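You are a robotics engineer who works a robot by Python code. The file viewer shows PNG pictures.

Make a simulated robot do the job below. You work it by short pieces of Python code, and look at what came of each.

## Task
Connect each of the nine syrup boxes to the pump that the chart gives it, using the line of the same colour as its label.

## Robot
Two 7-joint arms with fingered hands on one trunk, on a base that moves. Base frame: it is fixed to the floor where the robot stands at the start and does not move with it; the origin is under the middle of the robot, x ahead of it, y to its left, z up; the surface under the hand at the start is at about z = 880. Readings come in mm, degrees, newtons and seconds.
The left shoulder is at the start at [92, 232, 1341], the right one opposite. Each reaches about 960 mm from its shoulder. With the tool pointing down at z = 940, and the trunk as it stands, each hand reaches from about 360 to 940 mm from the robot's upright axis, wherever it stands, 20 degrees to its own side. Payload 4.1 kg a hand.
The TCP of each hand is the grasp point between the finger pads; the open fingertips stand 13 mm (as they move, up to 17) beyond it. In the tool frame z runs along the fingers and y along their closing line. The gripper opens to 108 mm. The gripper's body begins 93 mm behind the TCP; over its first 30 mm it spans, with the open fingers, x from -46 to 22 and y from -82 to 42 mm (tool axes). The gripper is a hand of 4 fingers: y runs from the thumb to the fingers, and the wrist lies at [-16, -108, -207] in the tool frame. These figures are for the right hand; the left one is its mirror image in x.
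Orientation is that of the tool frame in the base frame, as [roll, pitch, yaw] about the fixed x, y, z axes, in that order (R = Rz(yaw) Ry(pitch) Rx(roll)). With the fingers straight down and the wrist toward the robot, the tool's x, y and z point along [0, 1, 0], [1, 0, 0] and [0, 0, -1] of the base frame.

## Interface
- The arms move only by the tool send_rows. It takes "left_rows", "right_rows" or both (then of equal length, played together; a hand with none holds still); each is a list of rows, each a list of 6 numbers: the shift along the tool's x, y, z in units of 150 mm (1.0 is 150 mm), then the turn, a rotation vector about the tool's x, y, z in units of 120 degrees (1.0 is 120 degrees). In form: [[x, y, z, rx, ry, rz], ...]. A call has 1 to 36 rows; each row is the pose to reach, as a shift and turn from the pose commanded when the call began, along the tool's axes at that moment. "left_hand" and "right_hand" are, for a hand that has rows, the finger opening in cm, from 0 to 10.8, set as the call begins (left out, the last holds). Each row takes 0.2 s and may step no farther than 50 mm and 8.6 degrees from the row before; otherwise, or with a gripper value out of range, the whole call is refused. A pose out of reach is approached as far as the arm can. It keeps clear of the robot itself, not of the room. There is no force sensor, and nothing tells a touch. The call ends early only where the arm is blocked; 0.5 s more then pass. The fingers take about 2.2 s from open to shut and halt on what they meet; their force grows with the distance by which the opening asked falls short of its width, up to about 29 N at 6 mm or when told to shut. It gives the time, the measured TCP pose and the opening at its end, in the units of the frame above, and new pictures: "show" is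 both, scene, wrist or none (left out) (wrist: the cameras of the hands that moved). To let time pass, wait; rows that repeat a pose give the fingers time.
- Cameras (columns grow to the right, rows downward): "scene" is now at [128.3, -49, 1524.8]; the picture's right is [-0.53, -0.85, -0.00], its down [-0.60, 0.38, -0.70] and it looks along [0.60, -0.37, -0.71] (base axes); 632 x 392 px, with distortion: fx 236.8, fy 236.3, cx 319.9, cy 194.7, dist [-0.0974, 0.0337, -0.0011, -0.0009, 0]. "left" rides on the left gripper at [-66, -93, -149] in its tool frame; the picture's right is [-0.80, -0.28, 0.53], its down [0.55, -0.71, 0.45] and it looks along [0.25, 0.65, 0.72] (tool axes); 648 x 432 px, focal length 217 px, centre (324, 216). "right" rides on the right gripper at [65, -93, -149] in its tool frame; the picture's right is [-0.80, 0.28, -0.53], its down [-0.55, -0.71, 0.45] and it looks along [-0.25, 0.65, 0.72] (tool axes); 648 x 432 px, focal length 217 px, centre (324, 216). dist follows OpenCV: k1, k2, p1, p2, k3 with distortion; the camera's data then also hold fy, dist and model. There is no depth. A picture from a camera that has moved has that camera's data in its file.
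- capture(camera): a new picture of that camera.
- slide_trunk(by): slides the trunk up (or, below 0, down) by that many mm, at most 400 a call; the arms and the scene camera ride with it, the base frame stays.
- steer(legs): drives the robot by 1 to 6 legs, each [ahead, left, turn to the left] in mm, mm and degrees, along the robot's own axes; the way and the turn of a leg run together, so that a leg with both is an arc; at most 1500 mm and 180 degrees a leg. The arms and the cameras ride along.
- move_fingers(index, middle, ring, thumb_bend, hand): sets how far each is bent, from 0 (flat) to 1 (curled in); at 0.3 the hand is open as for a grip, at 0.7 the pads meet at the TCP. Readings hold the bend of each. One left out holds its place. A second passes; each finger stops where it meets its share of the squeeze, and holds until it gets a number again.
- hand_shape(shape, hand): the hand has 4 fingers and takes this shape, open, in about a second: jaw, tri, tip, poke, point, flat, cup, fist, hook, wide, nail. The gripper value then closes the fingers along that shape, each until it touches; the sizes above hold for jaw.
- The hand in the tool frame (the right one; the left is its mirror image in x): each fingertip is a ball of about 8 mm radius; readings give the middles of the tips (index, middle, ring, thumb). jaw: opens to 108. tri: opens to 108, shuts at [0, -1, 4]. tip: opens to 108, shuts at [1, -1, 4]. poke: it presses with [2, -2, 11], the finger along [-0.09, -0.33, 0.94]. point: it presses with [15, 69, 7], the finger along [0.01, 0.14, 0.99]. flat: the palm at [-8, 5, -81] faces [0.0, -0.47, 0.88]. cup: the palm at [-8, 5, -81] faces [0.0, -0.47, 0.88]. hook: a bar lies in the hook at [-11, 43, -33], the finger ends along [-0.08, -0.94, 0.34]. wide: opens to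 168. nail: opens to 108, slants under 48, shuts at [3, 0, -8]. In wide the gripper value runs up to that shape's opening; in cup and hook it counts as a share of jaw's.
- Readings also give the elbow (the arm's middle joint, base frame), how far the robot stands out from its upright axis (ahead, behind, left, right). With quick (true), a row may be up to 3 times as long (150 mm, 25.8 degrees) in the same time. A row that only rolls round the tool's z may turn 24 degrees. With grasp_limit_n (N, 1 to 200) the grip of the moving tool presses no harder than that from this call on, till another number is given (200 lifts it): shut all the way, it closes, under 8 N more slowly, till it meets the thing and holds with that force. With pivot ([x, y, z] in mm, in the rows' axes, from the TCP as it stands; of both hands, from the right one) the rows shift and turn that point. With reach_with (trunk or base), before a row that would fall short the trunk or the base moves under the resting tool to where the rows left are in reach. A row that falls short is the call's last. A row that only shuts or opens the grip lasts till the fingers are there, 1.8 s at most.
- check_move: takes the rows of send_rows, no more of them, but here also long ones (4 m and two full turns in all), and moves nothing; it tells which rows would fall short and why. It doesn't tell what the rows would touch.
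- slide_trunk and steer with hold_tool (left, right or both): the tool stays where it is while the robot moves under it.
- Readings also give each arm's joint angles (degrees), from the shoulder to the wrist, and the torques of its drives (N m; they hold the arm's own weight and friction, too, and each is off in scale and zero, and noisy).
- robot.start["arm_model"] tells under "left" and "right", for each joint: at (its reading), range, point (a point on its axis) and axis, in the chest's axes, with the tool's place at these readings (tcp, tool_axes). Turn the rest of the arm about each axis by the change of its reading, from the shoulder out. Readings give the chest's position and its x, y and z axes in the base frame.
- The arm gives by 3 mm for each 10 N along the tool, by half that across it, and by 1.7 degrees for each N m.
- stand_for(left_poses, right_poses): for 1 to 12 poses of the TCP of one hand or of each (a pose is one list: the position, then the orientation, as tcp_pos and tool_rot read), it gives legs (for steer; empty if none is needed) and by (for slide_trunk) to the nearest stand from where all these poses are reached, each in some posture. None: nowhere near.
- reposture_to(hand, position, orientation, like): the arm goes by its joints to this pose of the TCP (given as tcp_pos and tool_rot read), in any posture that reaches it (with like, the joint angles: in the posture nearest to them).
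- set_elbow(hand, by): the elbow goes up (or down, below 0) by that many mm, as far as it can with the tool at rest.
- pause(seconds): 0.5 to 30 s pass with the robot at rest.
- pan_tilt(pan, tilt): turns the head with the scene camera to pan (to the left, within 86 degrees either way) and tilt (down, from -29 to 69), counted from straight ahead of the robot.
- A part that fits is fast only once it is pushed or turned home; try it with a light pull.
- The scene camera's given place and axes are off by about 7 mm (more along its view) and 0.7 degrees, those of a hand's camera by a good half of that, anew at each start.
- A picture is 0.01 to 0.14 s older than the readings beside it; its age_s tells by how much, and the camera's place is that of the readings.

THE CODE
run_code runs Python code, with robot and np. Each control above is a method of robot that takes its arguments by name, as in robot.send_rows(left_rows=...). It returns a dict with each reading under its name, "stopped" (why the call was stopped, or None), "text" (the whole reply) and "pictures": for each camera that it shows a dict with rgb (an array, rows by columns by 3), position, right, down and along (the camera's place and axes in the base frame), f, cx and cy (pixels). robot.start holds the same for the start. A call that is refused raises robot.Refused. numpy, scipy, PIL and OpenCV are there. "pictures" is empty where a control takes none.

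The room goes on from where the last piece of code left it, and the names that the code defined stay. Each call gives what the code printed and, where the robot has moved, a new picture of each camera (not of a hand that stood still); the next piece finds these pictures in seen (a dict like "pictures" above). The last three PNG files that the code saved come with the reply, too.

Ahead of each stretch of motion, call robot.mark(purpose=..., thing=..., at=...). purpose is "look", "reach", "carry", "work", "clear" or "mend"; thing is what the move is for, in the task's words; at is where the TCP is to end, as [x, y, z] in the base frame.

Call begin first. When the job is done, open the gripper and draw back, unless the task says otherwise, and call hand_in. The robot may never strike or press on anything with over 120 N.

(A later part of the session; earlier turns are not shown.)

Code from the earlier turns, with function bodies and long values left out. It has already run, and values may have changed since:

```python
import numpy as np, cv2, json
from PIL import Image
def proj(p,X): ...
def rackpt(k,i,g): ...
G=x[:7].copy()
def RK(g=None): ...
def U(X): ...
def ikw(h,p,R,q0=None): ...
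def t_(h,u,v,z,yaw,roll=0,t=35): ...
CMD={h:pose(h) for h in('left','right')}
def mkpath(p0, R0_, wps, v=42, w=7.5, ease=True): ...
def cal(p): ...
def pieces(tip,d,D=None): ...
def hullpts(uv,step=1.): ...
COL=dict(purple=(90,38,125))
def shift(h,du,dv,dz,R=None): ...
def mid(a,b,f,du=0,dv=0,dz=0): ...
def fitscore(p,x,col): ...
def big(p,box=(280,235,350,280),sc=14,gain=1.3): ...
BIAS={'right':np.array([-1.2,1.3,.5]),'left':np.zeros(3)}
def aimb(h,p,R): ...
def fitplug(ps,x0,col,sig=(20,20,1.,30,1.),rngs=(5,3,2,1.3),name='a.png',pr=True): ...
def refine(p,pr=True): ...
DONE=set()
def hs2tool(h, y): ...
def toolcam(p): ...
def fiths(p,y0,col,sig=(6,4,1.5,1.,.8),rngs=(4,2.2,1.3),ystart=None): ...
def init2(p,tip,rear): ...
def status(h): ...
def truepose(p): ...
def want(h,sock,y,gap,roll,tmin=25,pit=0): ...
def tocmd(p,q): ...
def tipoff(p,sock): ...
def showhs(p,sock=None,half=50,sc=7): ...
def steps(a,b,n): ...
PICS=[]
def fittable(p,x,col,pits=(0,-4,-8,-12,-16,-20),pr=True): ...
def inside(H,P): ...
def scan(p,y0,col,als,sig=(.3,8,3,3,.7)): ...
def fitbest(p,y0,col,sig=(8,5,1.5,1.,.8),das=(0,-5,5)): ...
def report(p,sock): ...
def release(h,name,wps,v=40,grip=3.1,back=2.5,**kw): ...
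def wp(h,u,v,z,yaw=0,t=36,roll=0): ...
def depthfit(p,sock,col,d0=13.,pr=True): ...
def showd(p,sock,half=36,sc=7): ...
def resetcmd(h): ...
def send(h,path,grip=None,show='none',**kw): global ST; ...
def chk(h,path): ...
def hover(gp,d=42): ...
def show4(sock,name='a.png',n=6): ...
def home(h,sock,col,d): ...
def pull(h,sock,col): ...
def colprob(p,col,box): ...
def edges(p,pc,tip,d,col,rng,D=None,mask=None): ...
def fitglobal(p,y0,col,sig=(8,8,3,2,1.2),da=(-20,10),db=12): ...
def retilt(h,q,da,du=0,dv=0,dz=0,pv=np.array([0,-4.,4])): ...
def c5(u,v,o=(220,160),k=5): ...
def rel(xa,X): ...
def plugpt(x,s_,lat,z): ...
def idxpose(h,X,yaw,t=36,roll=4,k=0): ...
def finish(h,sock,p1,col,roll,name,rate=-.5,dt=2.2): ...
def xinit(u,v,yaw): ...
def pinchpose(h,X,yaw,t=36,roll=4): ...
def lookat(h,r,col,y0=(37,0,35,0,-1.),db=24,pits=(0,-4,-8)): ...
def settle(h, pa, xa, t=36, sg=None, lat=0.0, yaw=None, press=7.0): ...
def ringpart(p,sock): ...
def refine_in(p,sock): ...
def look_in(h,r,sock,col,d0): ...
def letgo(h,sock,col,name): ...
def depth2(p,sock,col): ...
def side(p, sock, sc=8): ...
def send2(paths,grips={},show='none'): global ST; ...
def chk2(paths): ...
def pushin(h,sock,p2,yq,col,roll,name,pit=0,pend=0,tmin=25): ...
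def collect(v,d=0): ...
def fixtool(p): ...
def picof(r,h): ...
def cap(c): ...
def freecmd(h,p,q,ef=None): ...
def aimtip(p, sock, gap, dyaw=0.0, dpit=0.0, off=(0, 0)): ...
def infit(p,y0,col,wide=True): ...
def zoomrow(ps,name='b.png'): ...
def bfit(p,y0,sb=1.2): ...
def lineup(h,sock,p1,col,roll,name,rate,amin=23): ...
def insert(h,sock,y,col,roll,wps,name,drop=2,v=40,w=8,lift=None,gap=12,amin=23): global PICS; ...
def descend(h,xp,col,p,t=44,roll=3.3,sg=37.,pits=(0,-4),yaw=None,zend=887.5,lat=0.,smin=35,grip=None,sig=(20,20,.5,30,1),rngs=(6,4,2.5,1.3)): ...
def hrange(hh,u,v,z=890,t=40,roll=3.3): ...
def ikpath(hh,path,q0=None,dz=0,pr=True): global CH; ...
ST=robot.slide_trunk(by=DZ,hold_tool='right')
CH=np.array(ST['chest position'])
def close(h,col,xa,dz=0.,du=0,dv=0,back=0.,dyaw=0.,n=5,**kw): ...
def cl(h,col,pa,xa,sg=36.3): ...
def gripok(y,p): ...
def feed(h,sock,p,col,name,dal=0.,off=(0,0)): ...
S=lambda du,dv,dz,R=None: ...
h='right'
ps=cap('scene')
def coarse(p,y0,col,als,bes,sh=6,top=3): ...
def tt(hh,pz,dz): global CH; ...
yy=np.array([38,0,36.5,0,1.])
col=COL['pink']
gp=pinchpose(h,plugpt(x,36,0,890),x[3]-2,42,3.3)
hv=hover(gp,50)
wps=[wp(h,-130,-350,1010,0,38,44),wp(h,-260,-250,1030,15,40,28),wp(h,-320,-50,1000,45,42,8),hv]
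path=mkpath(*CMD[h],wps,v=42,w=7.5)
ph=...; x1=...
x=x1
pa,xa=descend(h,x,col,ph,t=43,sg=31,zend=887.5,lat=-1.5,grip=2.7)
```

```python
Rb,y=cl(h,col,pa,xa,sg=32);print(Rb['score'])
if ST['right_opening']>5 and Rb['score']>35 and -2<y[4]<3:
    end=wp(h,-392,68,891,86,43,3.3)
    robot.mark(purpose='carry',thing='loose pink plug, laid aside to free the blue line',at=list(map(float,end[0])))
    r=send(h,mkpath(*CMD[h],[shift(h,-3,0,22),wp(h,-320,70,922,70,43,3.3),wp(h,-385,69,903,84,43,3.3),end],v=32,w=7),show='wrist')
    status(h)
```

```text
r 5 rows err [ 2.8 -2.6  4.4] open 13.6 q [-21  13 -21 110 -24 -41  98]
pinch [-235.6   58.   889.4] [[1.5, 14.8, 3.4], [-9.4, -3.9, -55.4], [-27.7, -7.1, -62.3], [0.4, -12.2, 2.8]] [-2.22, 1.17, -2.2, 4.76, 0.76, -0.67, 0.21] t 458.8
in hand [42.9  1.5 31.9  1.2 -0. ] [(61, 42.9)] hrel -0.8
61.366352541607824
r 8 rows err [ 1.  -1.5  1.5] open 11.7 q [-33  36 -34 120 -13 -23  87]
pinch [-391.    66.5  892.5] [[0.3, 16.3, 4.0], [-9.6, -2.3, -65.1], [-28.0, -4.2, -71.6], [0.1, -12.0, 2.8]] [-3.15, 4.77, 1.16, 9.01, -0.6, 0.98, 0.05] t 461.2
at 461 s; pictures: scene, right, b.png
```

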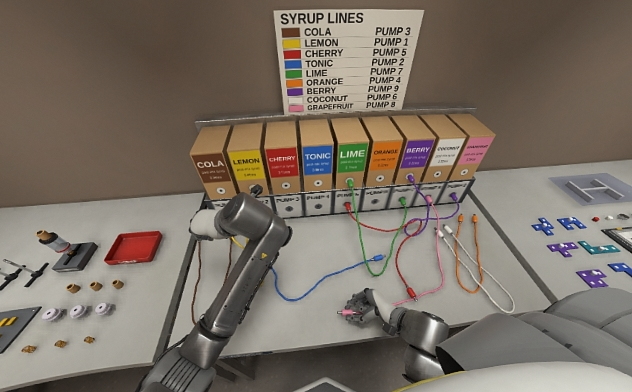

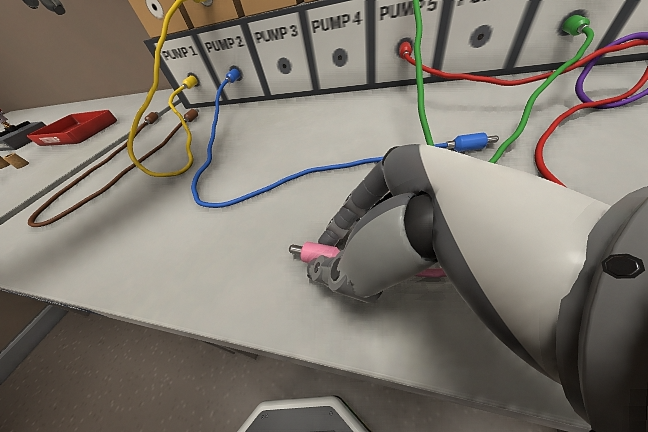

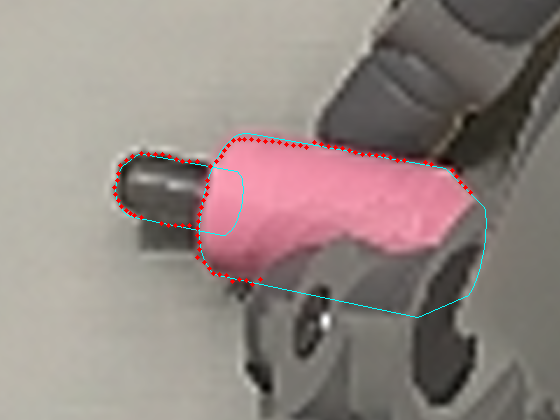

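```python
c=shift(h,0,0,-2);up=shift(h,2,-22,40)
park=wp('right',-330,-190,1040,150,40,5)
robot.mark(purpose='clear',thing='loose pink plug',at=list(map(float,up[0])))
r=send(h,[c,c,c,mid(c,up,.3),up],grip=2.9,show='wrist')
pR=mkpath(*CMD['right'],[wp('right',-375,-30,1000,105,42,4),park],v=42,w=7.5)
pl=cap('left');refine(pl)
xb=fitplug([pl],xinit(-31,577,12),COL['brown'],name='a.png');xb=fittable(pl,xb,COL['brown'],pits=(0,-4));print(xb)
gpL=pinchpose('left',plugpt(xb,36,0,890),xb[3],43,3.3);hvL=hover(gpL,50)
pL=mkpath(*CMD['left'],[wp('left',-170,520,1030,0,30,-4),hvL],v=35,w=6)
print(chk('right',pR),chk('left',pL+[gpL]))
for nm,pt in dict(wrist=[16,-108,-207],cam=[-66,-93,-149],thumbbase=[20,-70,-100]).items(): print(nm,U(gpL[0]+gpL[1]@np.array(pt)))
Image.fromarray(r['pictures']['right']['rgb']).resize((1296,864),Image.BICUBIC).save('b.png')
```

```text
r 5 rows err [-0.2 -2.8 -1. ] open 28.0 q [-35  42 -32 127 -11 -26  89]
sockets B1 v [0.29, -0.56, -0.36, 0.06, 0.05, -0.03]
plug [-30.7 576.2 889.7   9.1   0.2] med 0.12 n 52
[(0, 43), (-4, 42)]
[-30.7 576.1 889.7   9.    0. ]
11 every row is in reach
11 every row is in reach
True True
wrist [-204.5  449.1 1039.3]
cam [-108.7  480.3 1051.9]
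thumbbase [-140.5  493.   956.3]
at 463 s; pictures: scene, right, a.png, b.png
```

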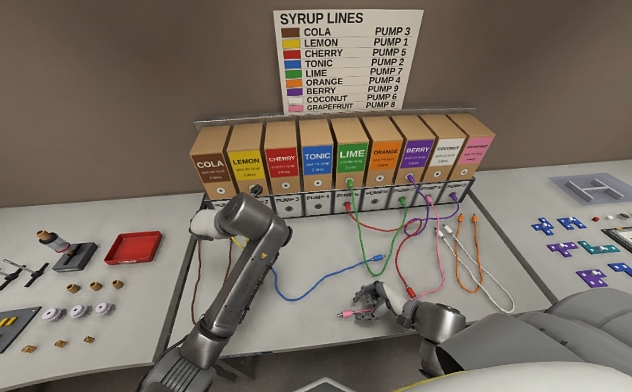

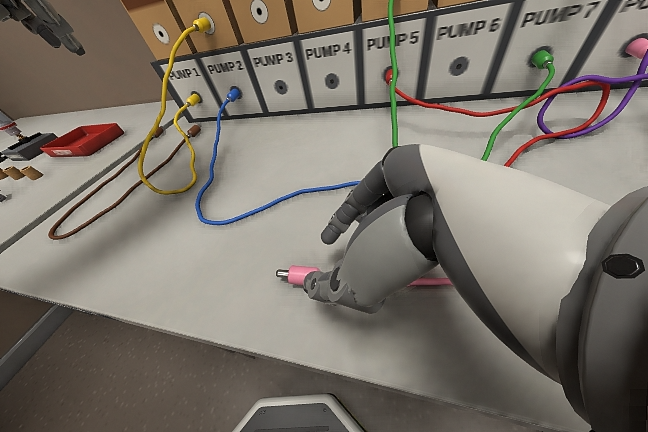

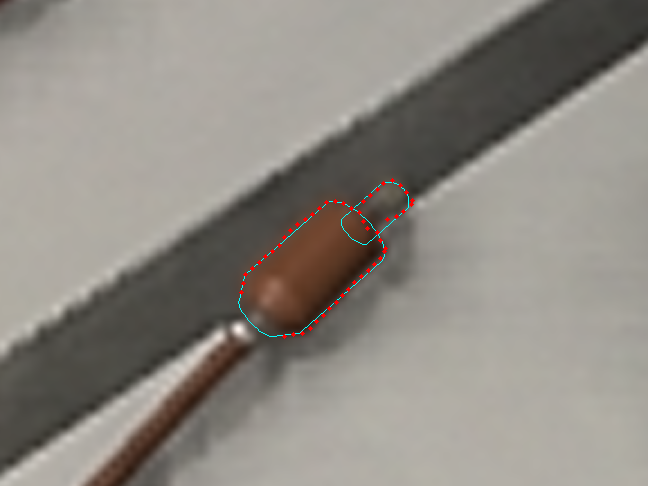

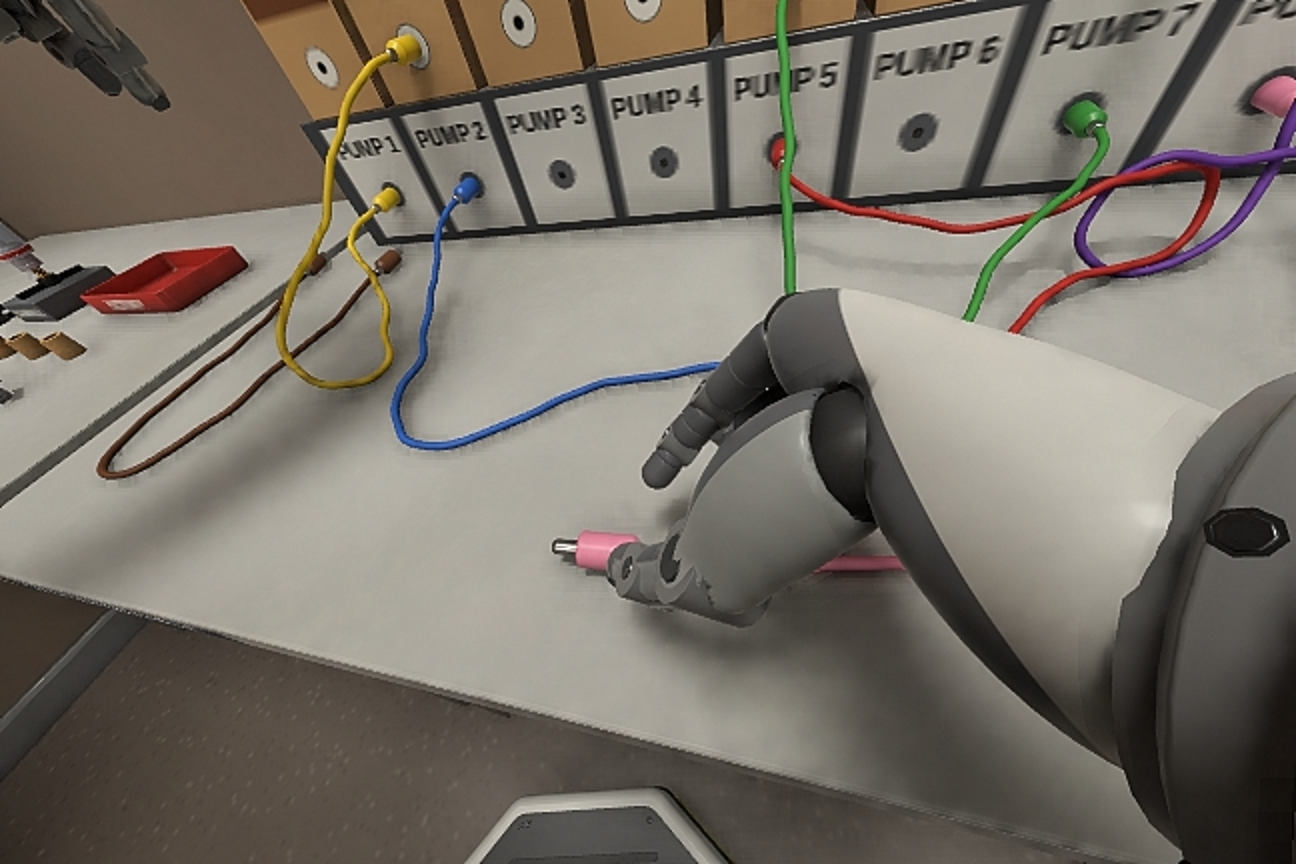

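```python
pq=picof(r,'right');refine(pq)
from scipy import ndimage as ndi
def linemask(p,col): return colprob(p,col,(0,0,p['rgb'].shape[1],p['rgb'].shape[0]))>.5
def carve(pics,col,ur,vr,zr,st=4):
    g=np.stack(np.meshgrid(np.arange(*ur,st),np.arange(*vr,st),np.arange(*zr,st),indexing='ij'),-1).reshape(-1,3).astype(float)
    o,R=RK();X=g@R.T+o;ok=np.ones(len(g),bool)
    for p in pics:
        m=linemask(p,col);uv=np.round(proj(cal(p),X)).astype(int);ins=(uv[:,0]>=0)&(uv[:,1]>=0)&(uv[:,0]<m.shape[1])&(uv[:,1]<m.shape[0])
        k=np.zeros(len(g),bool);k[ins]=m[uv[ins,1],uv[ins,0]];ok&=k
    return g[ok]
pts=carve([pl,pq],COL['yellow'],(-330,-30),(280,480),(882,1080),3)
for u in range(-320,-30,20):
    q=pts[(pts[:,0]>=u)&(pts[:,0]<u+6)]
    if len(q):
        from scipy.cluster.hierarchy import fcluster,linkage
        lab=fcluster(linkage(q,'single'),9,'distance') if len(q)>1 else np.array([1])
        print(u,[q[lab==k].mean(0)[1:].round().tolist() for k in set(lab)])
```

```text
sockets P3 P4 P6 B1 B3 v [0.28, -0.11, -0.8, 0.11, 0.04, -0.05]
-280 [[363.0, 925.0]]
-260 [[372.0, 940.0], [367.0, 951.0]]
-240 [[371.0, 950.0], [385.0, 909.0]]
-220 [[319.0, 988.0], [383.0, 907.0], [368.0, 960.0], [334.0, 893.0], [325.0, 939.0]]
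-200 [[365.0, 965.0], [329.0, 992.0], [332.0, 969.0], [334.0, 956.0], [343.0, 901.0], [380.0, 910.0]]
-180 [[348.0, 990.0], [352.0, 930.0], [376.0, 916.0], [406.0, 954.0]]
-160 [[439.0, 885.0], [376.0, 919.0], [362.0, 994.0], [409.0, 957.0]]
-140 [[354.0, 1016.0], [369.0, 963.0], [396.0, 978.0], [402.0, 914.0], [380.0, 914.0]]
-120 [[336.0, 1068.0], [346.0, 1032.0], [369.0, 964.0], [406.0, 985.0], [391.0, 1002.0], [423.0, 916.0], [384.0, 916.0]]
-100 [[341.0, 1046.0], [366.0, 967.0], [412.0, 996.0], [445.0, 892.0], [416.0, 948.0], [431.0, 938.0]]
-80 [[441.0, 938.0], [439.0, 896.0], [459.0, 884.0], [370.0, 963.0], [401.0, 1017.0], [342.0, 1032.0], [333.0, 1062.0]]
-60 [[446.0, 939.0], [454.0, 886.0], [405.0, 1021.0], [336.0, 1052.0]]
-40 [[331.0, 1066.0], [436.0, 949.0], [451.0, 936.0], [475.0, 882.0]]
at 463 s; pictures: none, as the robot has not moved
```

```python
robot.mark(purpose='reach',thing='brown line plug',at=list(map(float,gpL[0])))
r=send2({'left':pL,'right':pR},{'left':2.9},show='wrist')
h='left';col=COL['brown'];ph=picof(r,h);refine(ph)
x=fitplug([ph],xb,col,sig=(20,20,.5,30,1),rngs=(6,4,2.5,1.3),name='a.png');print(fitscore(ph,x,col))
Image.fromarray(ph['rgb']).resize((1296,864),Image.BICUBIC).save('b.png')
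```

```text
l 11 rows err [ 1.3 -4.2 -2. ] open 28.4 q [ 25  10 -35  70 -29 -74 145]
r 11 rows err [-1.4 -1.   1. ] open 27.5 q [  7  96 -60  94 -22  56 104]
sockets  v 0
plug [-31.3 578.1 889.9  13.6  -0.1] med 0.12 n 93
77.5987352484376
at 465 s; pictures: scene, right, left, a.png, b.png
```

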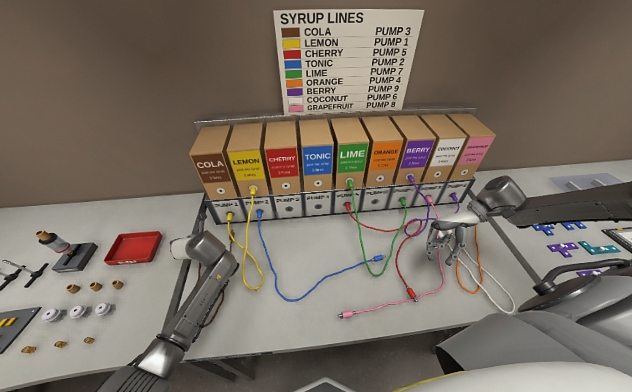

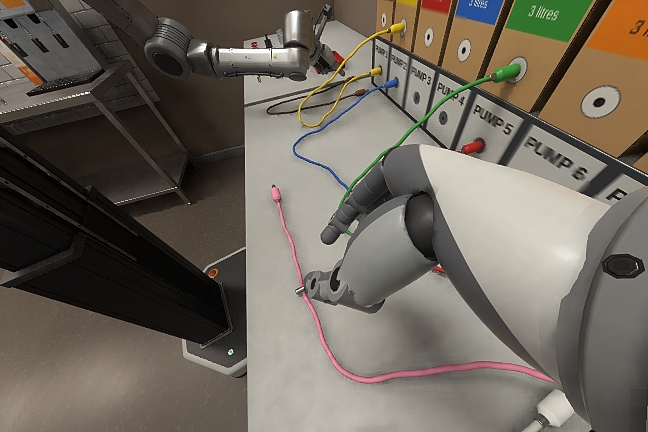

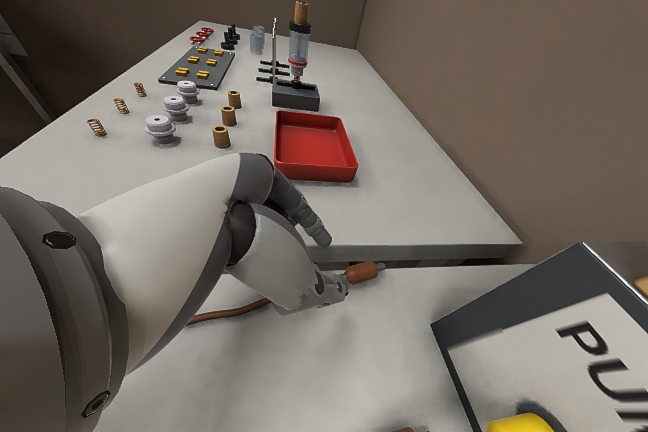

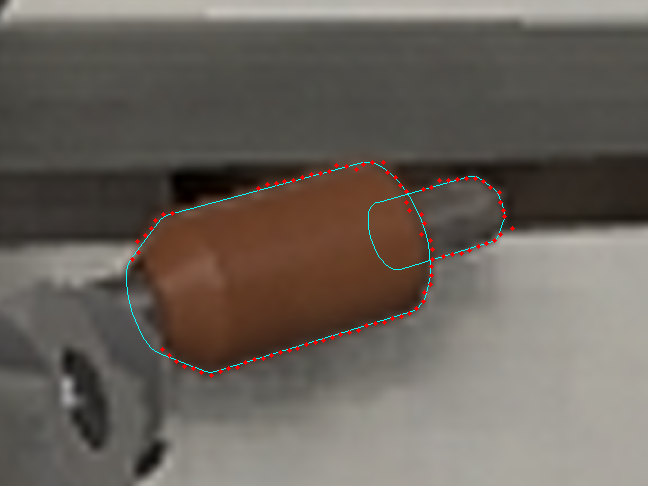

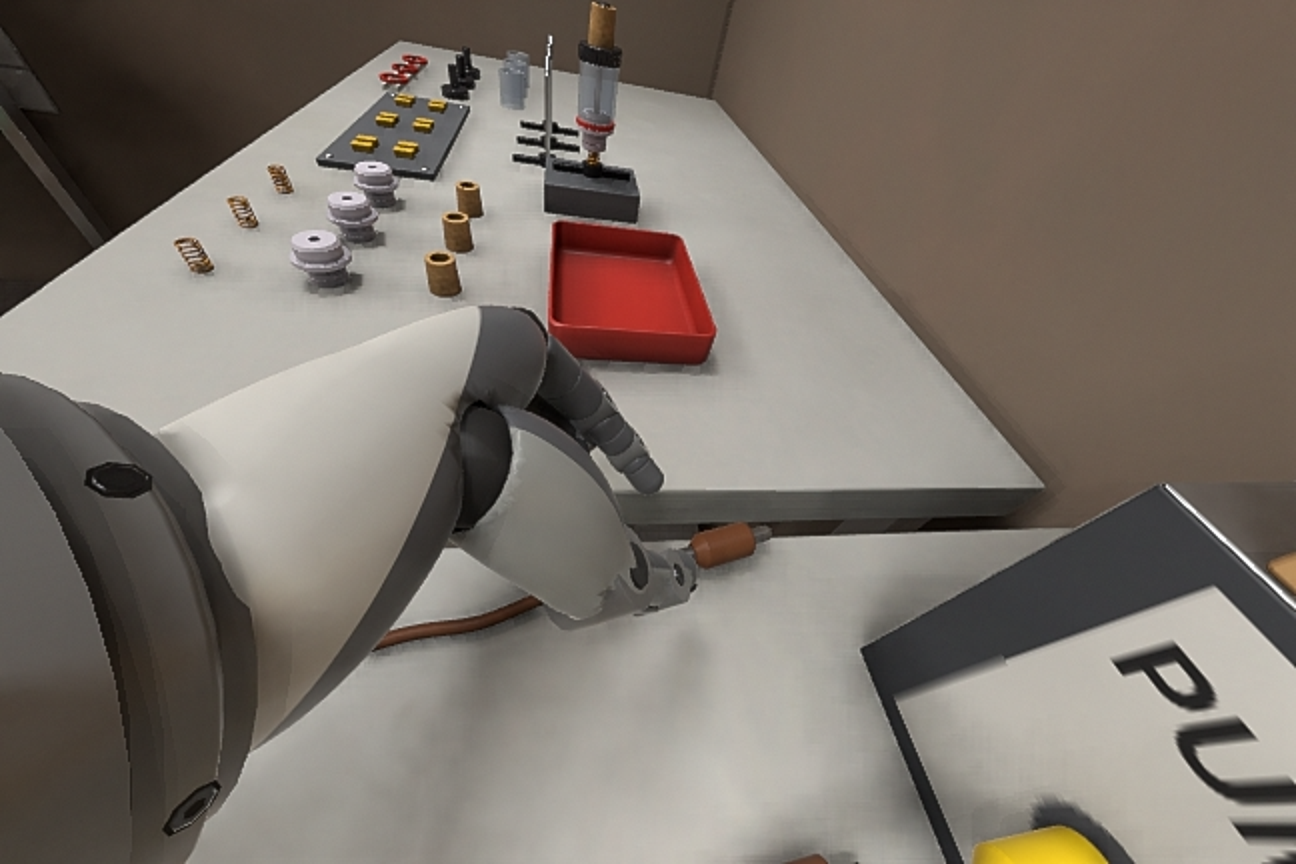

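```python
BIAS['left']=np.array([.5,-2.5,-1.])
pa,xa=descend(h,x,col,ph,t=43,sg=37,zend=890,lat=-1.5,yaw=13)
```

```text
sockets  v 0
plug [-31.5 578.1 890.1  14.   -0.4] med 0.12 n 93
[(0, 76), (-4, 75)]
plug [-31.1 578.2 889.7  13.4  -0. ] score 76
l 5 rows err [ 1.2 -1.2 -1.2] open 28.4 q [ 32   6 -35  52 -30 -69 154]
pinch [-66.4 569.1 889.9] [[0.1, 22.6, 4.8], [8.4, -4.0, -51.1], [27.2, -8.4, -58.8], [1.3, -22.9, 2.4]] [25.98, 0.59, 3.02, 10.67, -2.02, 0.06, -0.28] t 466.7
[(0, 91), (-4, 84)]
plug [-31.7 576.8 889.6  13.3   0. ] in hand [42.9  0.3 36.3 -0.5  0.9]
at 467 s; pictures: scene, left, a.png
```

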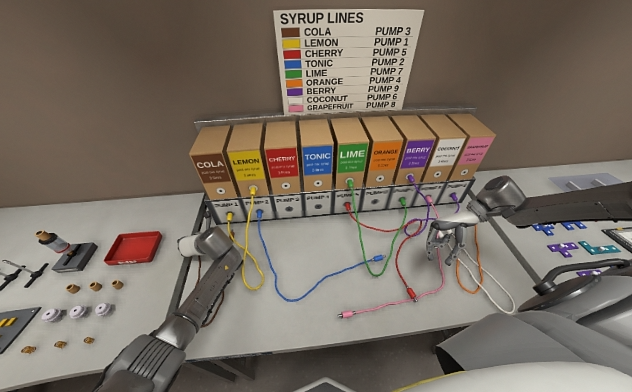

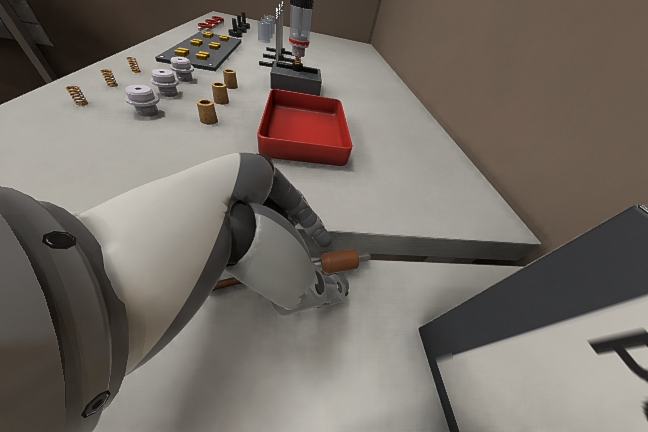

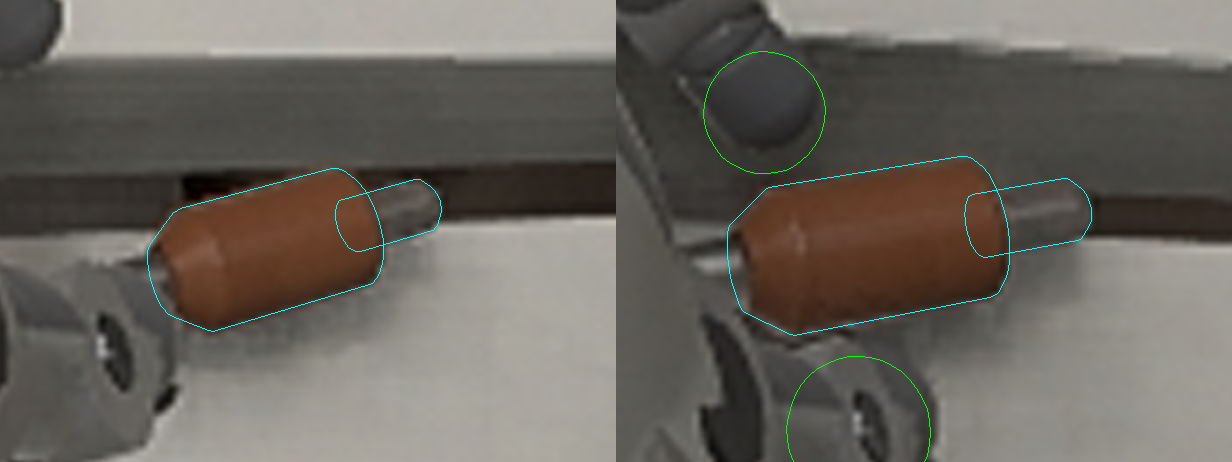

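```python
Rb,y=close(h,col,xa,dz=-1.2,dv=-1.5,back=.5);print(gripok(y,Rb),Rb['score'])
sock=('P',3)
pre=aimb(h,*want(h,sock,y-[3,0,0,0,0],13,42))
wps=[wp(h,-150,500,1010,3,42,28),wp(h,-225,360,1040,-5,42,44),wp(h,-165,235,985,-3,41,44)]
path2=mkpath(*CMD[h],[shift(h,-3,-3,25)]+wps+[pre],v=45,w=8.3);print(len(path2));o=ikpath(h,path2)
for nm,pt in dict(wrist=[16,-108,-207],cam=[-66,-93,-149],thumbbase=[20,-70,-100],knuck=[0,44,-60],ring=[45,20,-70]).items(): print(nm,U(pre[0]+pre[1]@np.array(pt)))
```

```text
l 5 rows err [-0.5 -2.2 -0.5] open 11.9 q [ 32   6 -35  51 -30 -69 154]
pinch [-68.6 566.6 889.4] [[-1.3, 13.1, 4.1], [8.9, -3.4, -56.0], [27.1, -6.7, -64.3], [-0.2, -14.7, 3.0]] [25.82, 0.8, 2.63, 10.06, -1.55, -0.05, -0.22] t 468.2
in hand [42.9 -0.9 36.8  0.9  0.9] [(78, 42.9)] hrel 0.5
True 78.24411924728821
16
max err 0 bad rows [] min margin 6 last [31, -17, -28, 62, -13, -69, 145]
wrist [-196.4  244.5 1128.4]
cam [ -96.5  262.3 1123.4]
thumbbase [-131.3  216.9 1039.4]
knuck [-92.1 290.1 949.4]
ring [-132.6  257.6  950.1]
at 468 s; pictures: scene, left, b.png
```

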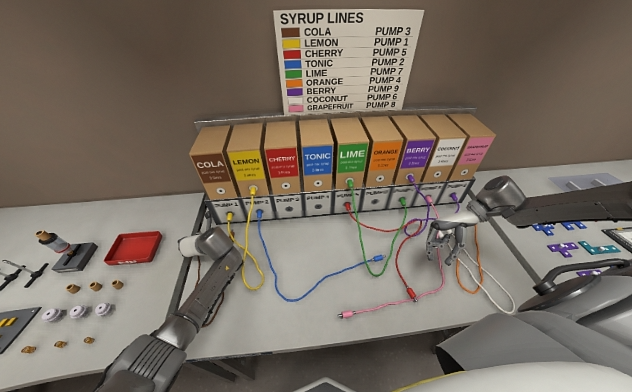

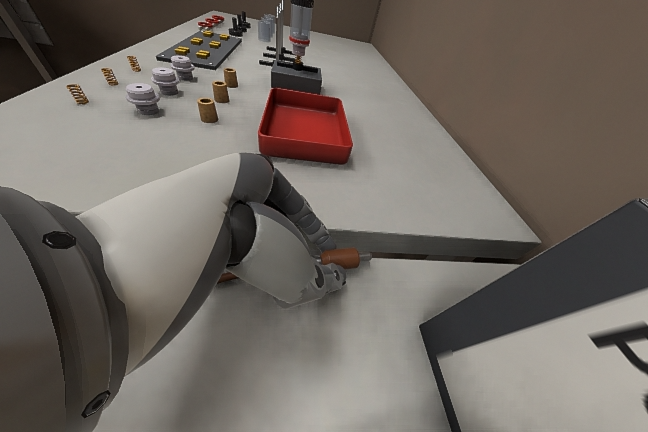

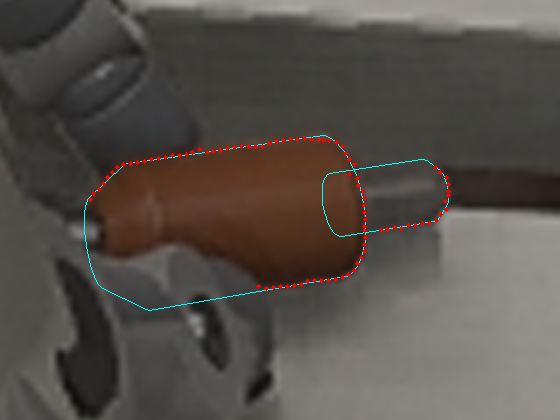

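```python
def infit(p,y0,col,wide=True):
    sg=[8,6,3,1.,1.] if wide else [2.5,2.5,1.5,.8,.7];y0=np.array(y0,float)
    if p['cam']=='left': y0[3]=p['tips'][[0,3],1].mean()+1.4;sg[3]=.4
    y=fiths(p,y0,col,sg);p['alts']=[(int(p['score']),round(float(y[0]),1))]
    if p['score']<70 or abs(y[0]-y0[0])>6: y=fitglobal(p,y0,col,sig=(8,6,3,sg[3],1.),da=(-20,8))
    return y
name='brown line plug to PUMP 3'
ok=insert(h,sock,y,col,42,wps,name,lift=shift(h,-3,-3,25),v=46,w=8.3,drop=3,gap=13);print(ok);show4(sock)
```

```text
l 16 rows err [ 0.5 -1.5  0.5] open 10.2 q [ 38  -2 -53  68   6 -71 165]
sockets P3 P4 B3 v [0.63, -0.59, 0.69, -0.12, 0.08, -0.09]
t 472.0 y [41.7 -2.2 37.2  1.1  1.2] score [(89, 41.7)] tip off [-12.   -0.9   1.3] [-2.3  0. ]
   tips [[-1.3, 13.1, 4.1], [0.2, -14.2, 3.0]] rate -0.3
l 6 rows err [-4.9 -3.5  0.3] open 12.1 q [ 44  -1 -59  63  12 -69 172]
   depth ('P', 3) [-0.2 -1.3  0.6  1.1 -3.5] sd 0.38 score 50
   torq6 2.77
l 2 rows err [ 0.7 -2.4 -0.8] open 10.5 q [ 42   0 -59  67  10 -70 172]
sockets P3 P4 B3 v [1.28, -0.05, 0.11, -0.14, 0.12, -0.07]
t 475.0 y [42.2 -2.7 36.5  1.   1.3] score [(85, 42.2)] tip off [-6.3 -2.3 -1.6] [-0.7 -0.4]
False
at 475 s; pictures: scene, left, a.png
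```

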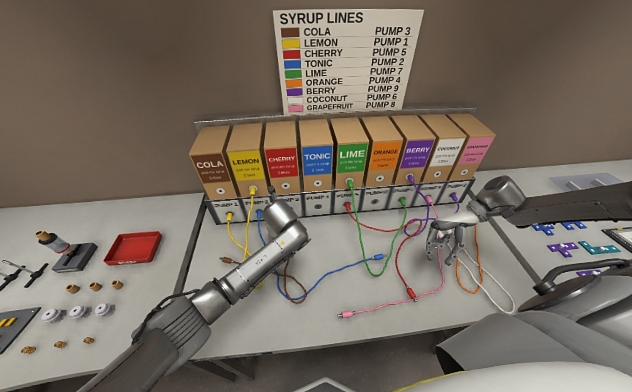

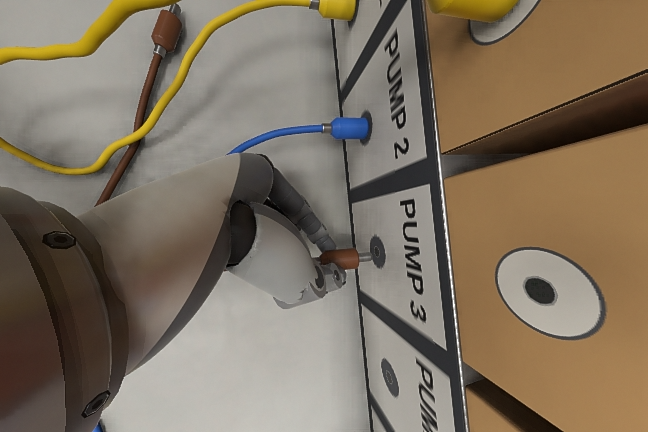

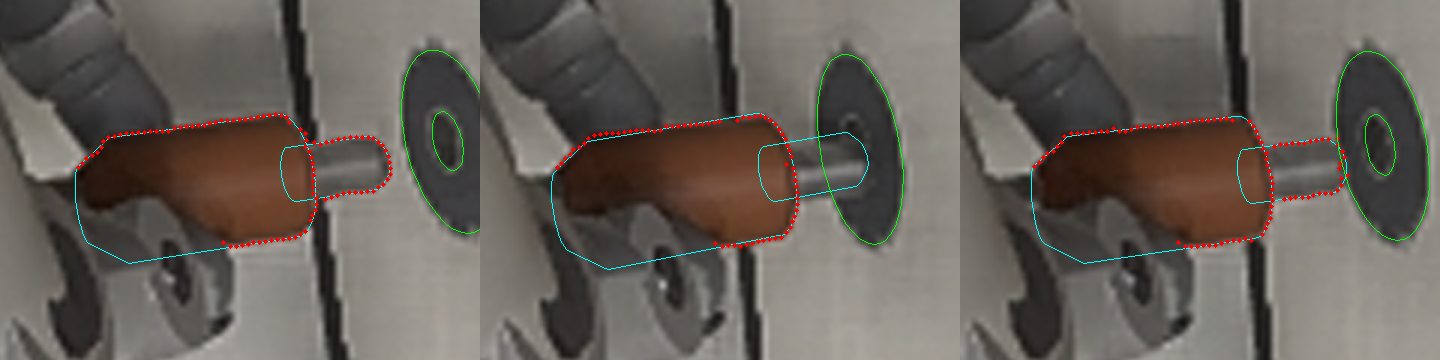

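```python
ok=feed(h,sock,PICS[-1],col,name,0,off=(.7,0));print(ok);show4(sock)
```

```text
l 6 rows err [-4.9 -4.6 -1.2] open 12.0 q [ 44  -1 -58  64  11 -69 172]
   depth ('P', 3) [ 0.9 -0.4  0.2 -0.  -0.3] sd 0.48 score 61
   torq6 2.05
l 2 rows err [ 1.1 -2.2 -0.2] open 11.3 q [ 42   0 -58  67   9 -71 172]
sockets P3 P4 B3 v [1.14, 0.12, 0.26, -0.09, 0.12, -0.07]
t 477.9 y [41.6 -3.4 35.8  1.1  1.5] score [(88, 41.6)] tip off [-7.2  1.6  1.5] [-0.4  0.9]
False
at 478 s; pictures: scene, a.png
```

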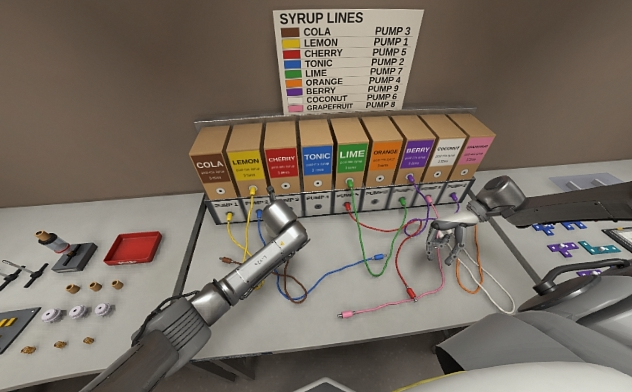

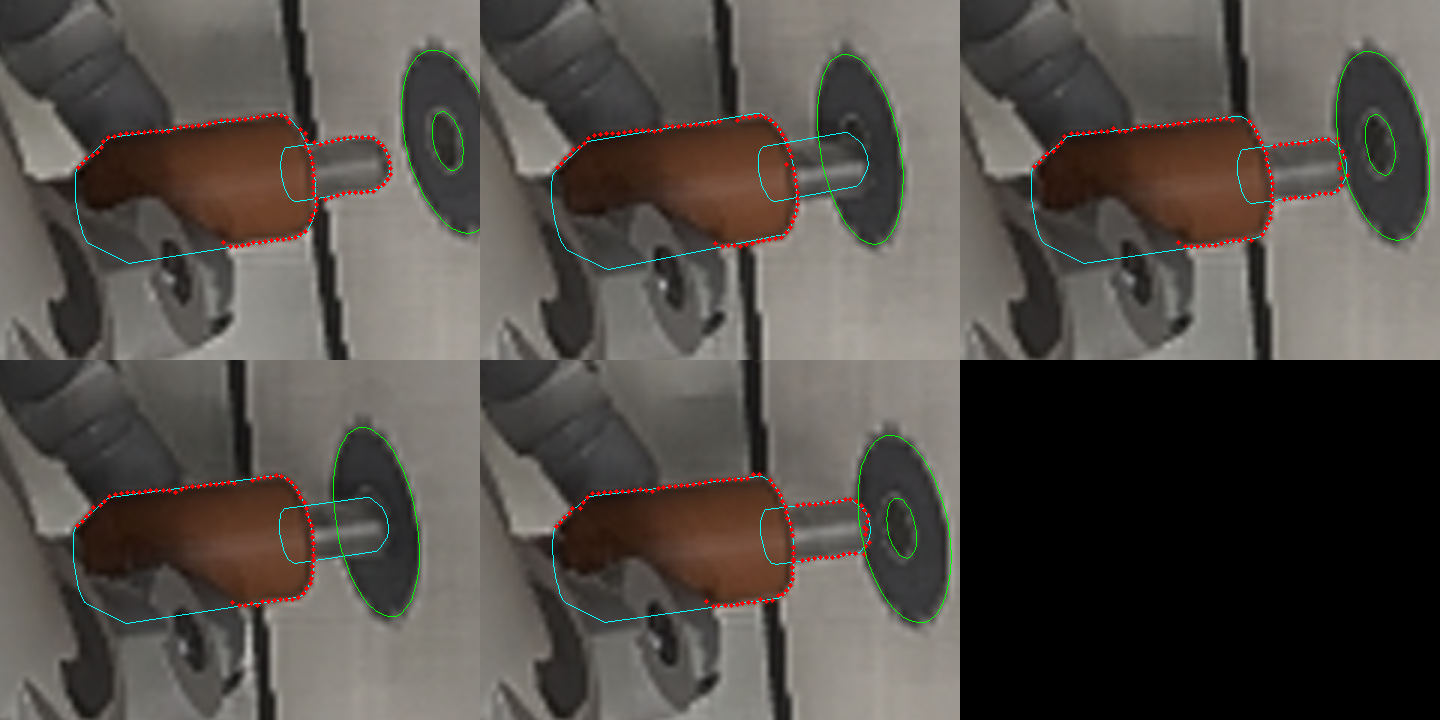

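```python
ims=[]
for k,q in enumerate(PICS):
    qq=dict(q);y_=infit(qq,PICS[-1]['y'],col,True);o,an=tipoff(qq,sock)
    c=U(cal(qq)['position'])-U(rackpt(*sock,G));ray=(o-c);on=c+ray*(-c[0]/ray[0])
    print(k,'y',y_,round(qq['score']),'tip',o,an,'ray hits face at',on,'tips',qq['tips'][[0,3]].tolist(),'raw',(qq['raw'][0]-rackpt(*sock,G))@RK()[1],'cmd',(qq['cmd'][0]-rackpt(*sock,G))@RK()[1],'v',np.round(qq.get('v'),2))
    ims.append(big(q,(335,232,395,277),10,1.6))
Image.fromarray(np.vstack([np.hstack([ims[1],ims[2]]),np.hstack([ims[3],ims[4]])])).save('a.png')
```

```text
0 y [41.9 -2.4 37.1  1.   1.4] 89 tip [-12.1  -0.9   1.5] [-2.6  0. ] ray hits face at [  0.   -6.3 -23.4] tips [[-1.3, 13.1, 4.1], [0.2, -14.2, 3.0]] raw [-52.4   1.8   3.7] cmd [-52.9   3.3   3.2] v [ 0.6 -0.6  0.7 -0.1  0.1 -0.1]
1 y [47.  -0.6 35.3  0.9  2. ] 82 tip [ 0.8 -3.4 -3. ] [-2.5 -5.6] ray hits face at [ 0.  -3.1 -1.3] tips [[-1.3, 13.1, 4.1], [0.2, -14.2, 3.0]] raw [-37.3  -0.9   2.2] cmd [-32.4   2.6   2. ] v [ 0.8  0.7  0.5 -0.1  0.1 -0. ]
2 y [42.1 -2.9 36.4  0.9  1.5] 87 tip [-6.4 -2.3 -1.2] [-0.8 -0.2] ray hits face at [  0.   -4.9 -14.5] tips [[-1.3, 13.1, 4.1], [0.2, -14.2, 3.0]] raw [-47.2   0.2   1.1] cmd [-47.9   2.6   2. ] v [ 1.3 -0.1  0.1 -0.1  0.1 -0.1]
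3 y [44.6 -1.6 34.9  1.1  1.7] 77 tip [ 0.6 -0.8 -0.6] [-1.2 -2.7] ray hits face at [ 0.  -0.6  0.7] tips [[-1.3, 13.1, 4.1], [0.2, -13.9, 1.9]] raw [-38.    0.6   2. ] cmd [-33.1   5.1   3.2] v [ 1.1  0.3  0.9 -0.1  0.1 -0.1]
4 y [41.3 -3.7 35.7  1.   1.7] 89 tip [-7.3  1.6  1.9] [-0.4  1.4] ray hits face at [  0.   -1.3 -13. ] tips [[-1.3, 13.1, 4.1], [-0.1, -14.2, 2.2]] raw [-47.5   2.9   3. ] cmd [-48.6   5.1   3.2] v [ 1.1  0.1  0.3 -0.1  0.1 -0.1]
at 478 s; pictures: a.png
```

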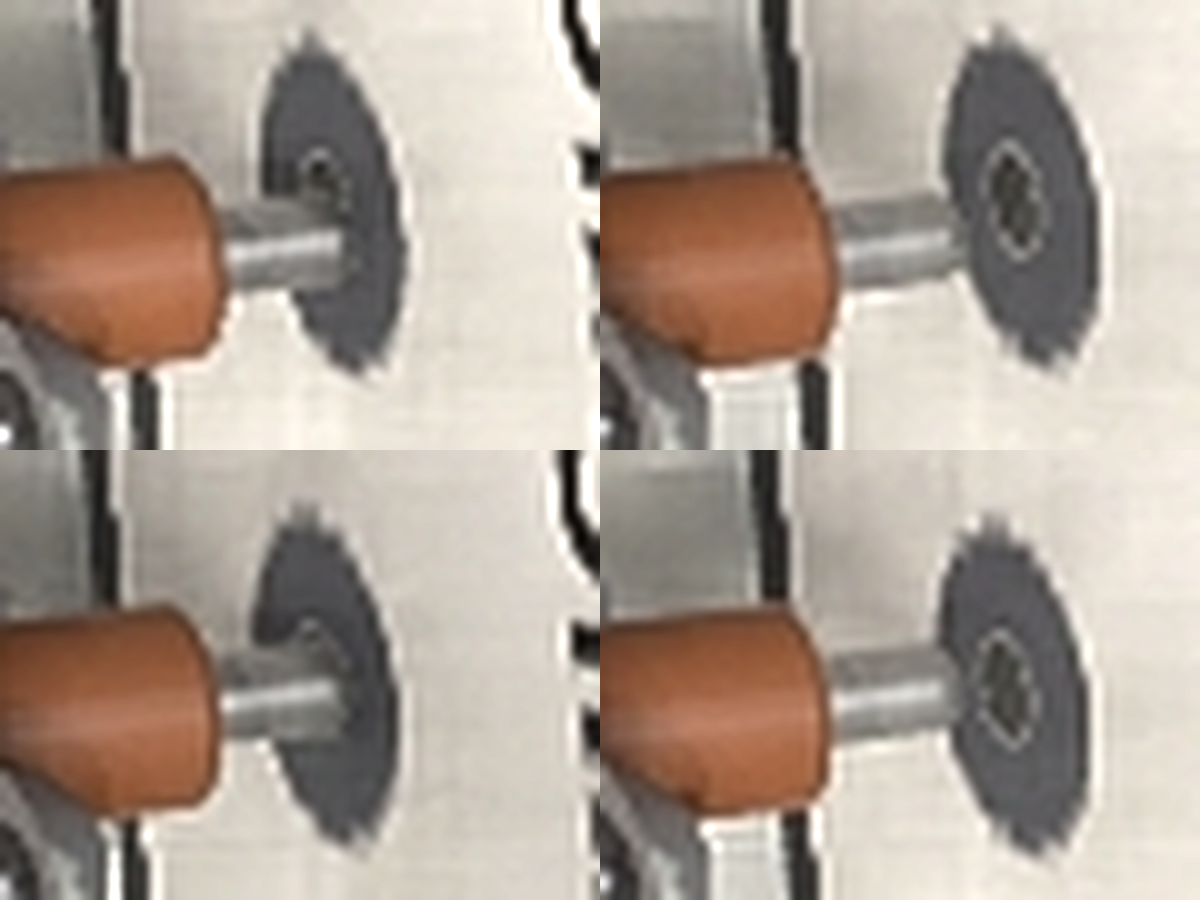

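```python
def infit(p,y0,col,wide=True):
    sg=[8,6,3,1.,1.] if wide else [2.5,2.5,1.5,.8,.7];y0=np.array(y0,float)
    if p['cam']=='left': y0[3]=p['tips'][[0,3],1].mean()+1.0;sg[3]=.15
    y=fiths(p,y0,col,sg);p['alts']=[(int(p['score']),round(float(y[0]),1))]
    if p['score']<70 or abs(y[0]-y0[0])>6: y=fitglobal(p,y0,col,sig=(8,6,3,sg[3],1.),da=(-20,8))
    return y
q=PICS[-1];infit(q,q['y'],col,False);report(q,sock)
robot.mark(purpose='mend',thing=name,at=list(map(float,aimtip(q,sock,2.5)[0])))
r=send(h,[aimtip(q,sock,5),aimtip(q,sock,2.5)],show='wrist');q2=picof(r,h);refine(q2);infit(q2,q['y'],col,False);PICS.append(q2);report(q2,sock)
Image.fromarray(np.hstack([showhs(q2,sock,half=40,sc=7),big(q2,(335,232,391,274),10,1.6)])).save('a.png')
```

```text
t 477.9 y [41.6 -3.5 35.4  0.6  2.3] score [(85, 41.6)] tip off [-7.6  1.7  2.4] [-0.5  1. ]
l 2 rows err [ 1.  -2.2 -2.8] open 12.6 q [ 42  -1 -58  65   9 -70 172]
sockets P3 P4 B3 v [0.89, 0.41, -0.31, -0.13, 0.09, -0.07]
t 479.0 y [43.5 -2.1 35.6  0.2  2.1] score [(81, 43.5)] tip off [-2.7 -1.2 -2.1] [-0.8 -1.4]
at 479 s; pictures: scene, left, a.png
```

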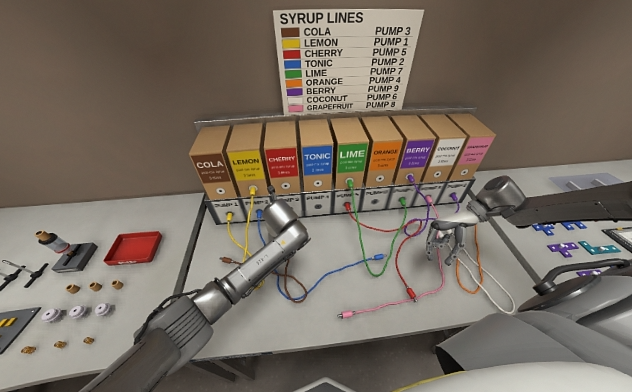

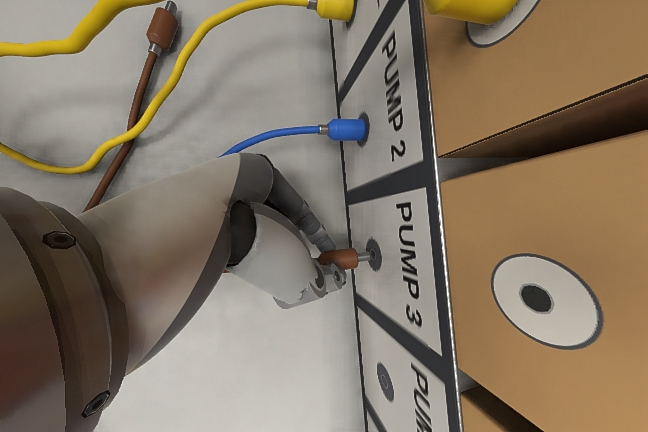

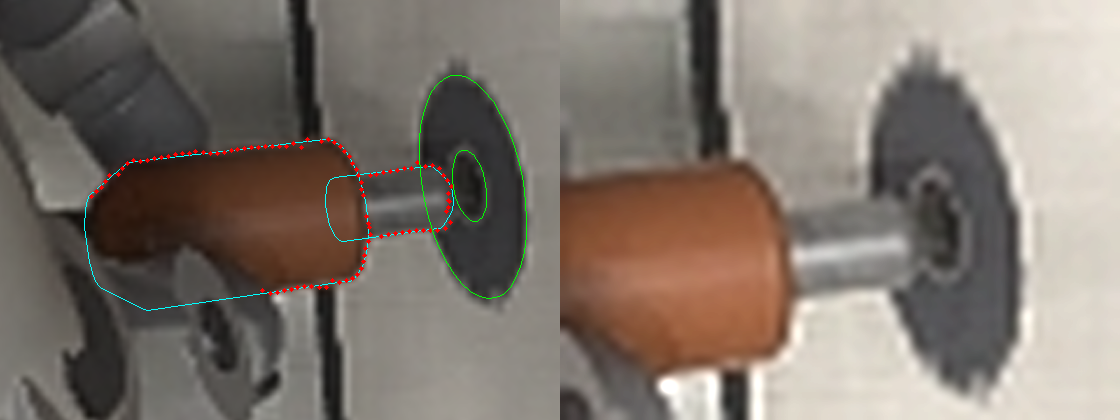

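```python
pq=cap('right');refine(pq);c=proj(cal(pq),rackpt(*sock,G));print(c,U(pq['position']))
x0,y0_=int(c[0])-30,int(c[1])-20
im=np.array(Image.fromarray(pq['rgb'][y0_:y0_+40,x0:x0+50]).resize((1000,800),Image.BICUBIC))
t,R=truepose(q2);tp,dd=hs2tool('left',q2['y'])
im2=im.copy()
for X in pieces(t+R@tp,R@dd):
    P,N,H=hullpts(proj(cal(pq),X));cv2.polylines(im2,[np.round((P-[x0,y0_]+.5)*20).astype(np.int32)],True,(0,255,255),1)
cv2.drawMarker(im2,tuple(np.round((c-[x0,y0_]+.5)*20).astype(int).tolist()),(0,255,0),0,20,1)
Image.fromarray(np.hstack([im,im2])).save('a.png')
for sg3 in (3.,):
    qq=dict(q2);print(fiths(qq,q2['y'],col,(8,6,3,sg3,3)),qq['score'],qq['sd'],tipoff(qq,sock))
```

```text
sockets P3 P4 B1 B3 B4 B6 v [-0.05, -0.16, 0.28, -0.07, 0.02, -0.03]
[416.2  97.7] [-326.5 -279.6 1207.4]
[44.3 -1.5 35.9  0.5  1.6] 82.00366665893543 [0.9 0.5 0.4 0.5 0.8] (array([-2.5, -1.4, -3.3]), array([-0.9, -2.4]))
at 479 s; pictures: a.png
```

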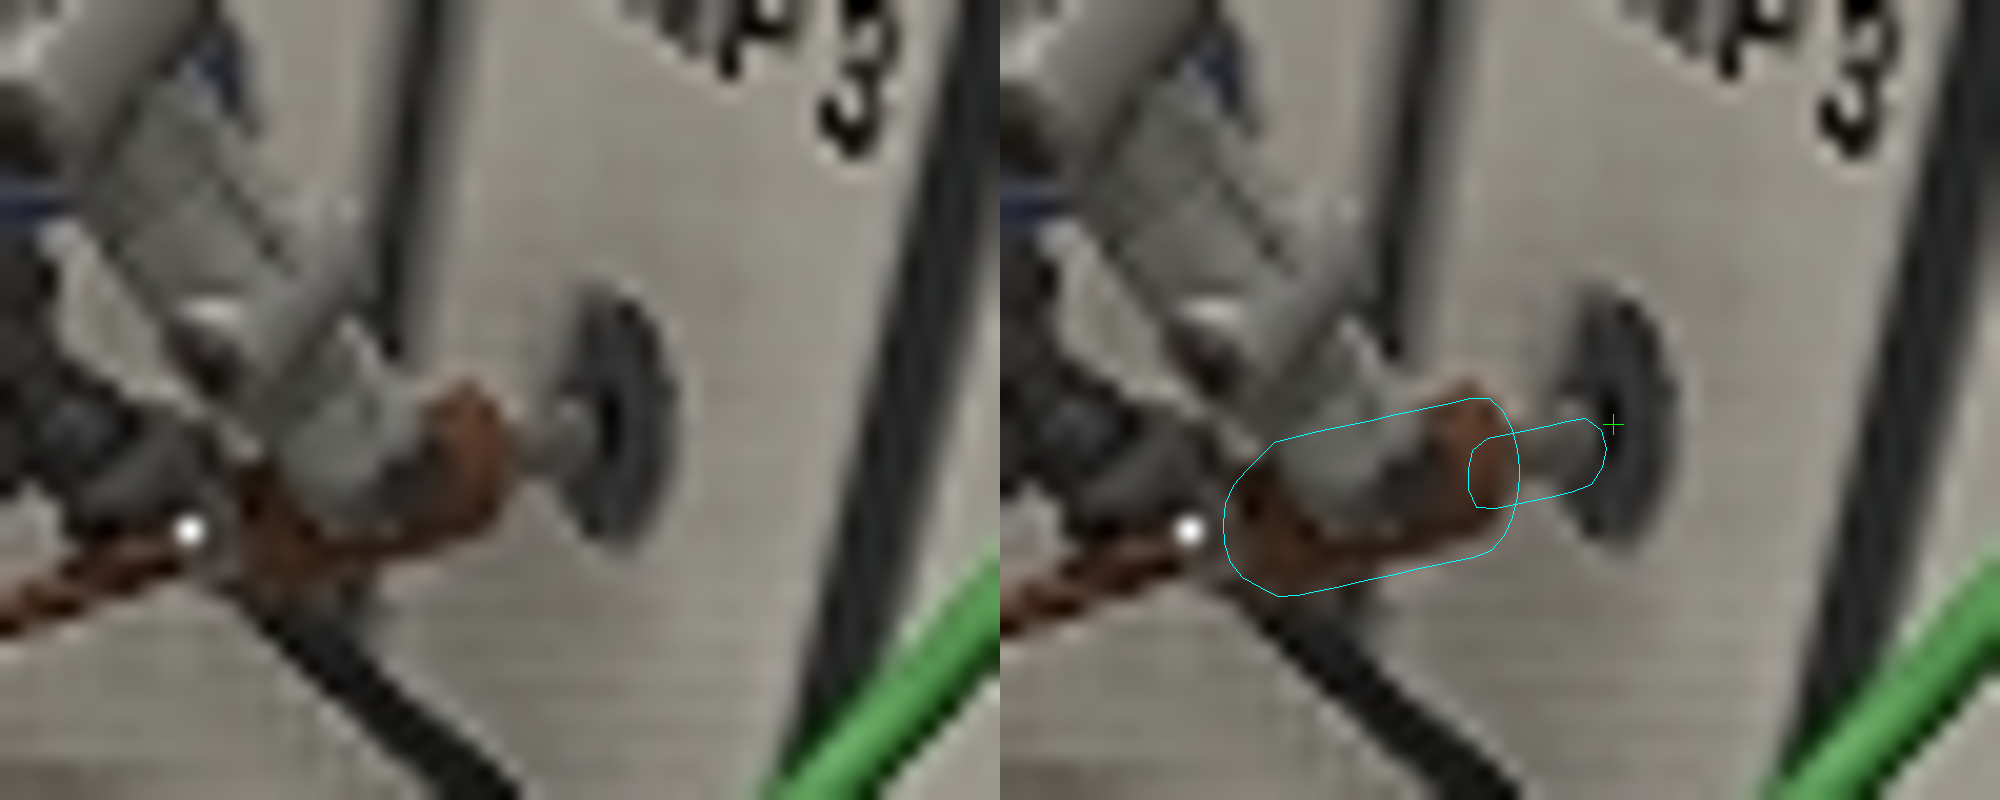

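```python
off=(.2,-1.5);f=lambda g:aimtip(q2,sock,g,0.5,0.5,off)
robot.mark(purpose='work',thing=name,at=list(map(float,f(-14.5)[0])))
r=send(h,[f(g) for g in (2,0,-2.5,-5.5,-9)],show='wrist');DONE.add(sock);p3,d=look_in(h,r,sock,col,(1,7))
ok=False
if d>3.5 and p3['dscore']>22: ok=home(h,sock,col,d)
print(ok,ST['left_fingertips']);show4(sock)
```

```text
l 5 rows err [-0.1 -2.7 -0.6] open 12.5 q [ 44  -2 -58  62  10 -68 172]
   depth ('P', 3) [ 7.2  0.3 -0.3  0.8  2.4] sd 0.3 score 57
   torq6 0.73
l 3 rows err [-6.3 -2.8 -0.8] open 10.9 q [ 46  -2 -59  58  12 -66 172]
   depth ('P', 3) [13.7  0.2 -0.3  1.4  2.4] sd 0.28 score 56
   torq6 2.5
l 2 rows err [ 2.  -3.8 -1.4] open 10.8 q [ 45  -2 -59  60  11 -67 172]
   depth ('P', 3) [13.4  0.5 -0.2  1.4  1.2] sd 0.29 score 53
   torq6 0.21
True [[-1.3, 13.1, 4.1], [9.1, -2.3, -63.4], [26.7, -5.5, -71.2], [0.4, -13.9, 2.3]]
at 483 s; pictures: scene, left, a.png
```

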